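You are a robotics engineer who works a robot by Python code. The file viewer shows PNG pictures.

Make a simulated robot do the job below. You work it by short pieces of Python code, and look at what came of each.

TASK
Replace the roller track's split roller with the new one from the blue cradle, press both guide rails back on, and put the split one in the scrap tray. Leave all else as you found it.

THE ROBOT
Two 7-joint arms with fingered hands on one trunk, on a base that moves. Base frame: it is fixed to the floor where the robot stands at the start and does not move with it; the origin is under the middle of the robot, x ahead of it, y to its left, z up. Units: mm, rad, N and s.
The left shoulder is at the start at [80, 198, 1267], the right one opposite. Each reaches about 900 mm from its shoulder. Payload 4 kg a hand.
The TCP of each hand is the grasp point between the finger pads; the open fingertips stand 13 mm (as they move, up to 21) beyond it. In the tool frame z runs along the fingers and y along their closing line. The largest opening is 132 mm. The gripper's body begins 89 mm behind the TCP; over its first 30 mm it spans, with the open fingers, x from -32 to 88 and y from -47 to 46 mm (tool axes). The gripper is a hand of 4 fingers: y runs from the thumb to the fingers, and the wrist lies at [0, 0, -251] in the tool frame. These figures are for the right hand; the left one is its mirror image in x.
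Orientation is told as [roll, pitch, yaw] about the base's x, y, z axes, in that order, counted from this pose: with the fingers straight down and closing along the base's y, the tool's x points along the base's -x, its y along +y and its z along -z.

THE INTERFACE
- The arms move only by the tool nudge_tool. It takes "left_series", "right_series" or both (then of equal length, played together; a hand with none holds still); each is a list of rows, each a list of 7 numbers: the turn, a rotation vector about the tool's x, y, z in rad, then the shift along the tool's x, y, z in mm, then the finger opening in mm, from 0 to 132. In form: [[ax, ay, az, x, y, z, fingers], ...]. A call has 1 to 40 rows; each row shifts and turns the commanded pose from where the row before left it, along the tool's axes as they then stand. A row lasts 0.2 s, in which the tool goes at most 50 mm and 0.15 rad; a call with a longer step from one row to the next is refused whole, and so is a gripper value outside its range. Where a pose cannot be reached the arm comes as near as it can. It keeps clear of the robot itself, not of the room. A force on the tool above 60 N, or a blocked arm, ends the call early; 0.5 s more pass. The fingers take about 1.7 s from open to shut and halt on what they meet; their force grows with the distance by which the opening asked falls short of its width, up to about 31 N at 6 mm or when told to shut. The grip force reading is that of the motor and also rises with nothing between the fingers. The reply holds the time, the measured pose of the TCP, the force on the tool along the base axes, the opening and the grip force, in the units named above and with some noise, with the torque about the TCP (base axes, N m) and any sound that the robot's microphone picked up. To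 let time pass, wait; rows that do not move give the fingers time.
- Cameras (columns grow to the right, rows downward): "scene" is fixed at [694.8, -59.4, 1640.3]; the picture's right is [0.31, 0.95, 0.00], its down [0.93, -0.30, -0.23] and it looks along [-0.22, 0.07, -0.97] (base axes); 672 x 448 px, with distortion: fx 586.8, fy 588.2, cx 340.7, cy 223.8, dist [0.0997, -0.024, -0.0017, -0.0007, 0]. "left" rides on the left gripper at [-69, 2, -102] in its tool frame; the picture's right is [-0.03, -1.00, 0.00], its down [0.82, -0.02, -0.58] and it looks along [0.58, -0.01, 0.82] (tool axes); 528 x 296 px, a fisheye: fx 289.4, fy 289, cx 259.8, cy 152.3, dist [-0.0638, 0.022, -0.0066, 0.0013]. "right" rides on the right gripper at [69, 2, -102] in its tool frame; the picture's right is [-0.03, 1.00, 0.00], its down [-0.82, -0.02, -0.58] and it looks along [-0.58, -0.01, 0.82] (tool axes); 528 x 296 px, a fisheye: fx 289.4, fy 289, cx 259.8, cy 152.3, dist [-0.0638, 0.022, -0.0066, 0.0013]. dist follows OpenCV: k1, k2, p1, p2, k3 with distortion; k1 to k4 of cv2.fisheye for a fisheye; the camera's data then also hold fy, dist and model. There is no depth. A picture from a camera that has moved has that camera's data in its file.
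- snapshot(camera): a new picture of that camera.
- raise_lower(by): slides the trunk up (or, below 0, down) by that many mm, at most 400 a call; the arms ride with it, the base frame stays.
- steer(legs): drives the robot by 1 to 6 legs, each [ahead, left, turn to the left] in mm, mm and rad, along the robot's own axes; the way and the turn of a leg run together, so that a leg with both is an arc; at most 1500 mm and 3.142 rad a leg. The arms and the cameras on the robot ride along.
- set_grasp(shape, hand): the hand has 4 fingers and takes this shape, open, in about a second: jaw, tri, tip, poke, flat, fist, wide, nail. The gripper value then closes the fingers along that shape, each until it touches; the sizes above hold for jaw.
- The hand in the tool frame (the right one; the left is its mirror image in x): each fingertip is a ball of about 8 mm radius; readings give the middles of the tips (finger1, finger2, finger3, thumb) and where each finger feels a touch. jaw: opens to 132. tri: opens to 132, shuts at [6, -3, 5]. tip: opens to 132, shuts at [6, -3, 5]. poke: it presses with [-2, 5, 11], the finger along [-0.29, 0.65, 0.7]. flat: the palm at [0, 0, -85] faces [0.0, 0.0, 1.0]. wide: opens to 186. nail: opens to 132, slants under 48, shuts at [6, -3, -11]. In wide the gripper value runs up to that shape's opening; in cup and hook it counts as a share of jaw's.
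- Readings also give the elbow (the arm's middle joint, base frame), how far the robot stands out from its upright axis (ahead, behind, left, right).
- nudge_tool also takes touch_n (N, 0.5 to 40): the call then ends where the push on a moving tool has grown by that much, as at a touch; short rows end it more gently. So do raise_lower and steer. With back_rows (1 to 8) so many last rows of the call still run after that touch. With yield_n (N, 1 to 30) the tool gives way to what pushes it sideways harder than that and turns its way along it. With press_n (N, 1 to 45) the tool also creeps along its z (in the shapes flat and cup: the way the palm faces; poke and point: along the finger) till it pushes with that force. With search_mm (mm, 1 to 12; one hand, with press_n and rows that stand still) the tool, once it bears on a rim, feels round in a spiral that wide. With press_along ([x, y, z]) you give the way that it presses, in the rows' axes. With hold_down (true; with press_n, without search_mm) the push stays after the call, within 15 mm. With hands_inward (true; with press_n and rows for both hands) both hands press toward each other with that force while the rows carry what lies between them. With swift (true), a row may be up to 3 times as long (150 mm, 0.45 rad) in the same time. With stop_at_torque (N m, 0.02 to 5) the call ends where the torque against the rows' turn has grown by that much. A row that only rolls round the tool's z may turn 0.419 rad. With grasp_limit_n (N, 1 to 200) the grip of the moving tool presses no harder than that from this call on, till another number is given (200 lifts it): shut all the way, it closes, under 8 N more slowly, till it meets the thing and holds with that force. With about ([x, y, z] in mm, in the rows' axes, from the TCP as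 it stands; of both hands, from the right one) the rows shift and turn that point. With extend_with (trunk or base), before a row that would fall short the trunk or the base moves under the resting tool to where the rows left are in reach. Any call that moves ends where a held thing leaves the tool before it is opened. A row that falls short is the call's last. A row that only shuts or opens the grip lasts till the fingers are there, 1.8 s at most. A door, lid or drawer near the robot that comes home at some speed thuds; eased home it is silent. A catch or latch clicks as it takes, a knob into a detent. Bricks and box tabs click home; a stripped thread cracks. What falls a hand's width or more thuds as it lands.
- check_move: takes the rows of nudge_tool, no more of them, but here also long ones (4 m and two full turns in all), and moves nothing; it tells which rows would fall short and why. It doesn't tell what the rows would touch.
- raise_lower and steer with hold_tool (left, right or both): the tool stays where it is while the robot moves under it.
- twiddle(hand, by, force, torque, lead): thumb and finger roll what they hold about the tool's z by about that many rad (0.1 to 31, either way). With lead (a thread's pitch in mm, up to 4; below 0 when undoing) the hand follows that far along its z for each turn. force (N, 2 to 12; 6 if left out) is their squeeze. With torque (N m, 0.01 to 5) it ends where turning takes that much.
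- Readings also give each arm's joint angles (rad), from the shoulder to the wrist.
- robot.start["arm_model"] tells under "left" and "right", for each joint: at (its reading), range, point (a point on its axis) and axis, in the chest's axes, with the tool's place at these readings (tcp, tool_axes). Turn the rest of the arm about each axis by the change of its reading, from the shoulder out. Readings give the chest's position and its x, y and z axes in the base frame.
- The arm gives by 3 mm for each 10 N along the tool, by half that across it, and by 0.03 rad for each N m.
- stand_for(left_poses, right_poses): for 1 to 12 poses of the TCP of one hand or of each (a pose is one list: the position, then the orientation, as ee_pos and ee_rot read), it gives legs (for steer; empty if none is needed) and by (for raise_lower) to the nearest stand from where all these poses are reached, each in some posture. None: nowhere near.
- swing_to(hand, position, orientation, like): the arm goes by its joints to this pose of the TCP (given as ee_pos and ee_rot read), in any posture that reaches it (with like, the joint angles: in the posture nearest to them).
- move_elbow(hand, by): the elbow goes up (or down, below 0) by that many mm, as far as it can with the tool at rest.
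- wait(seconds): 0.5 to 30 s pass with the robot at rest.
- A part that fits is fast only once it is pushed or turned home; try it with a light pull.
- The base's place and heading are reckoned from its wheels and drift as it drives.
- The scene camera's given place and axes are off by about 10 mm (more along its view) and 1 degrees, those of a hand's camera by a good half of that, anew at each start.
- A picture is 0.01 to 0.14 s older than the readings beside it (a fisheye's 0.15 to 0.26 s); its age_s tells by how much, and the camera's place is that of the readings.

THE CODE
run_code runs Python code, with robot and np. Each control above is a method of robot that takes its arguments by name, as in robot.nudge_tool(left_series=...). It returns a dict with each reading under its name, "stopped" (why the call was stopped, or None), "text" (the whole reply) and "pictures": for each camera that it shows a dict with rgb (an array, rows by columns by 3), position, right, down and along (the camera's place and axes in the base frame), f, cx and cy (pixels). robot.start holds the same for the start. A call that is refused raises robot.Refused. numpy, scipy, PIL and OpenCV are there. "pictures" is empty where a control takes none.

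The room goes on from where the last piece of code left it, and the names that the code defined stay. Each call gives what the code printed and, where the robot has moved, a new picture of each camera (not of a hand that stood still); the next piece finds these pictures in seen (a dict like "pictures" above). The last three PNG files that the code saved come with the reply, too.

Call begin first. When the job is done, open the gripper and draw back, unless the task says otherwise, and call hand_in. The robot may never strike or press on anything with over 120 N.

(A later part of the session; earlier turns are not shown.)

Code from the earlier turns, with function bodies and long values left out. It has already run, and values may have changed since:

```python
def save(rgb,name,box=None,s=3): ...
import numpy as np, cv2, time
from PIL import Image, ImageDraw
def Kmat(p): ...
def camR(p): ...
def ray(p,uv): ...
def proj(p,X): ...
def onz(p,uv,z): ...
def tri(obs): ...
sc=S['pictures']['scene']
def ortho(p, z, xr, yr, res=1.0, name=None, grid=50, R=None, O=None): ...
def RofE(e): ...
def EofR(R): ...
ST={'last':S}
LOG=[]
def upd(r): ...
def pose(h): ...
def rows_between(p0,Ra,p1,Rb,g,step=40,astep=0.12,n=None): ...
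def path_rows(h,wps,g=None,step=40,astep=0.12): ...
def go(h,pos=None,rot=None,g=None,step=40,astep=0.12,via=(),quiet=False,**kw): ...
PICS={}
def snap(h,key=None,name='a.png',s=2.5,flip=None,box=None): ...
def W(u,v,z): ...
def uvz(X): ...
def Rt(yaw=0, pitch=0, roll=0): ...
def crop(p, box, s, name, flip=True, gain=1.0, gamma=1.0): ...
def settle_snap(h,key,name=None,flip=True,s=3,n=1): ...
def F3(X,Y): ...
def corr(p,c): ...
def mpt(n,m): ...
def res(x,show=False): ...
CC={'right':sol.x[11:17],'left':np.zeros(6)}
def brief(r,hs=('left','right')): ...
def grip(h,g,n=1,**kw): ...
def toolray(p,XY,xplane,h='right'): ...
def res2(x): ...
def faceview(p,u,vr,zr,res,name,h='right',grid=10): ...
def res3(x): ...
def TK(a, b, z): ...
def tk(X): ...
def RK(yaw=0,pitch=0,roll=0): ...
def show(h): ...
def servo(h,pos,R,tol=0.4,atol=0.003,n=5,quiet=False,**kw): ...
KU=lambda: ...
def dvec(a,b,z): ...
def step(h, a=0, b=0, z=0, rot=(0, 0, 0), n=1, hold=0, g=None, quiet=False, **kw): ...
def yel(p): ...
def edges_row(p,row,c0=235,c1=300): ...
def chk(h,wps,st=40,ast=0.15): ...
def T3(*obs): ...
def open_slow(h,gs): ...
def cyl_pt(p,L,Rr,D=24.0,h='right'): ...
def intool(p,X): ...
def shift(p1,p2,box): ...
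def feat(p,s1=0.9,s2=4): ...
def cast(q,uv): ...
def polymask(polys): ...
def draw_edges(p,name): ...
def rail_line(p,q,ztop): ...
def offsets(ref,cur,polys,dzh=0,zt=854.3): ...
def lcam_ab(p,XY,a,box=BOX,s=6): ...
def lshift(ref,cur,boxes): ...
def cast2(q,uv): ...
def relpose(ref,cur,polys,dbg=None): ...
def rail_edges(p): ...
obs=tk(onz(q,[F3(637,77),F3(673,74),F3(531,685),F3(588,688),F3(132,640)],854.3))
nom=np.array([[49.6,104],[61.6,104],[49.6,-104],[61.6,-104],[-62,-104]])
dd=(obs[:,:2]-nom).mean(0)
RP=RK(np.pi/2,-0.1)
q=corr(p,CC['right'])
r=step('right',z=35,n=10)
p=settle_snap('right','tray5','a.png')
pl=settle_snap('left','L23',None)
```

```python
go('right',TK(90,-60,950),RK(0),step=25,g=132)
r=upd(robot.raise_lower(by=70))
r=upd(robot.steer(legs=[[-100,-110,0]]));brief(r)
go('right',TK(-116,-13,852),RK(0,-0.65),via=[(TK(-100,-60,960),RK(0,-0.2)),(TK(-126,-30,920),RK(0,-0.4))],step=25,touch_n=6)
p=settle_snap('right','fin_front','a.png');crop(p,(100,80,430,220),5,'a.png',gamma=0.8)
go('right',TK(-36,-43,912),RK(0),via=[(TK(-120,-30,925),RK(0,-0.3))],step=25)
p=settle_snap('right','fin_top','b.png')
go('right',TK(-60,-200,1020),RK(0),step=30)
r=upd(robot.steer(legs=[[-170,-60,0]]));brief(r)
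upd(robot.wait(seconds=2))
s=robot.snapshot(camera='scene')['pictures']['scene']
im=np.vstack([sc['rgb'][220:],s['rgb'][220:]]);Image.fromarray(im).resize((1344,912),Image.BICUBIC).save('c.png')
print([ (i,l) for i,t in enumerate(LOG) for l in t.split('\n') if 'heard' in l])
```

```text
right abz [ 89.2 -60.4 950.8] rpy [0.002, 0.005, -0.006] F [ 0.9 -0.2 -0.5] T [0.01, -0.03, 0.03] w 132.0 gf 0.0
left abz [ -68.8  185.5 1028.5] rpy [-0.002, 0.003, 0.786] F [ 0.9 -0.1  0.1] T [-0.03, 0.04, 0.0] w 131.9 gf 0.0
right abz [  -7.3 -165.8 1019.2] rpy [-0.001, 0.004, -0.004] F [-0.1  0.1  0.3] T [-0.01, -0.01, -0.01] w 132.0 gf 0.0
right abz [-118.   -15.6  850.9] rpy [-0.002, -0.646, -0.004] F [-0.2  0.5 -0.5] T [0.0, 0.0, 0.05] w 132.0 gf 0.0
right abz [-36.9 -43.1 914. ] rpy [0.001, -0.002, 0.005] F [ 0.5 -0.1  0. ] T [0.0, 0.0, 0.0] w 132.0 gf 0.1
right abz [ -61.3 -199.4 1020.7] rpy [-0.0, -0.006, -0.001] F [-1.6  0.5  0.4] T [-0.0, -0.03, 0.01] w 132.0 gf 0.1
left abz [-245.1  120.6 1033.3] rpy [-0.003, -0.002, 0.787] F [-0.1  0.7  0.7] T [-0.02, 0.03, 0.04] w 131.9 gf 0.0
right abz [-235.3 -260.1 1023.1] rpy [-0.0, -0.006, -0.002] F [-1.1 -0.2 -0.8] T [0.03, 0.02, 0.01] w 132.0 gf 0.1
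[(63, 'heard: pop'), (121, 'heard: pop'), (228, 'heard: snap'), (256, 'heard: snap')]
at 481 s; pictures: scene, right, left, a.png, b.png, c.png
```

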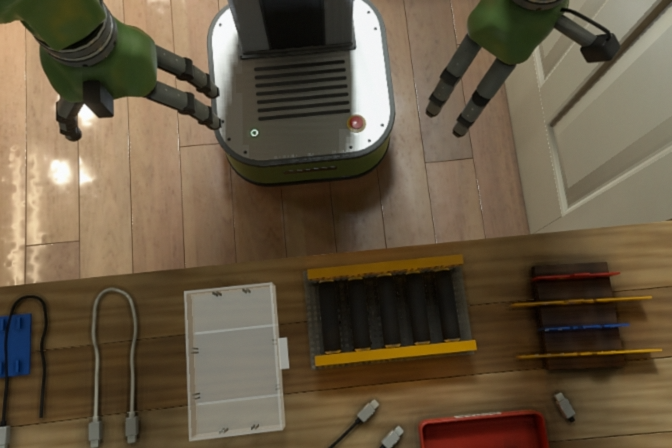

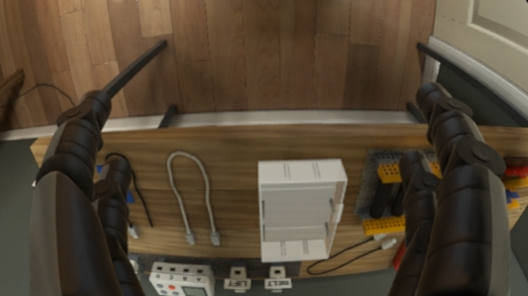

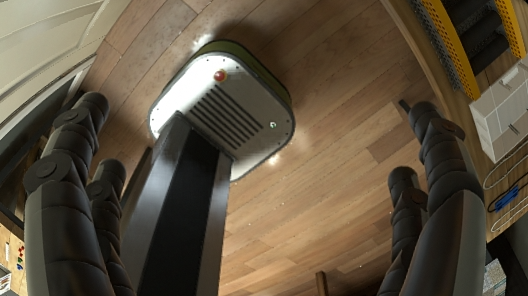

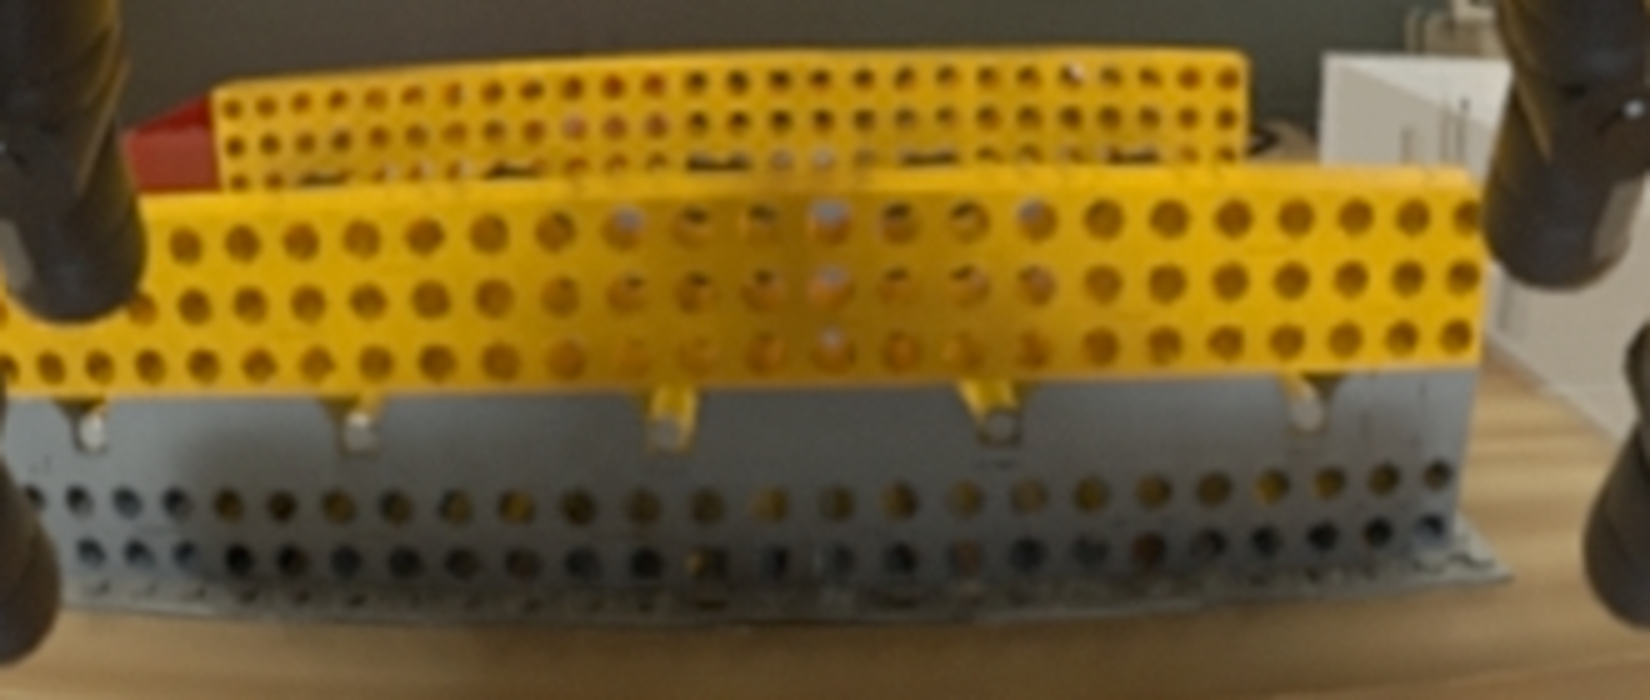

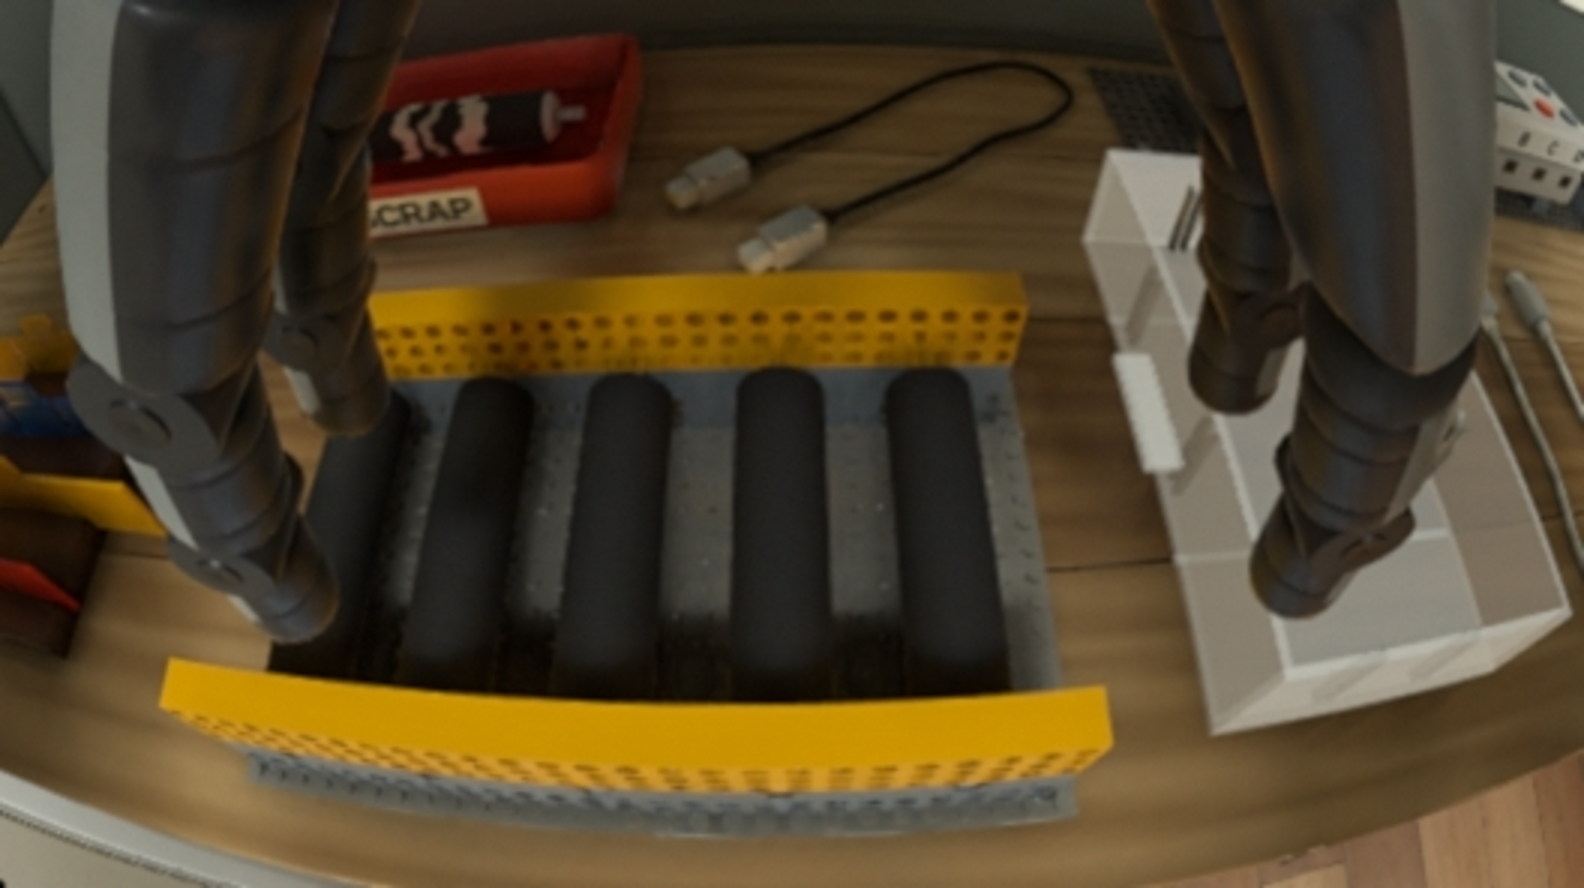

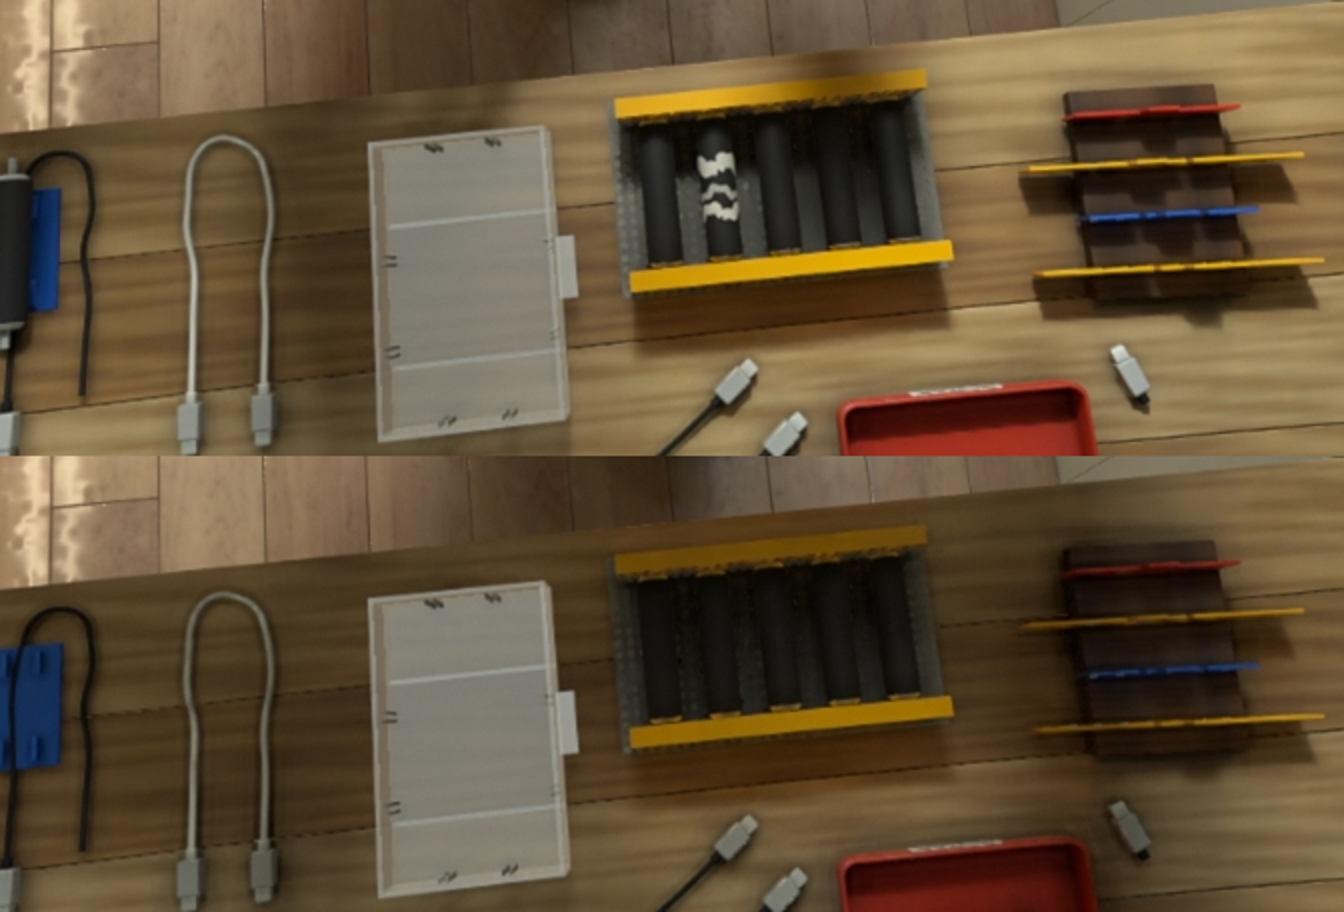

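Request:
hand_in()

```text
Handed in.
```

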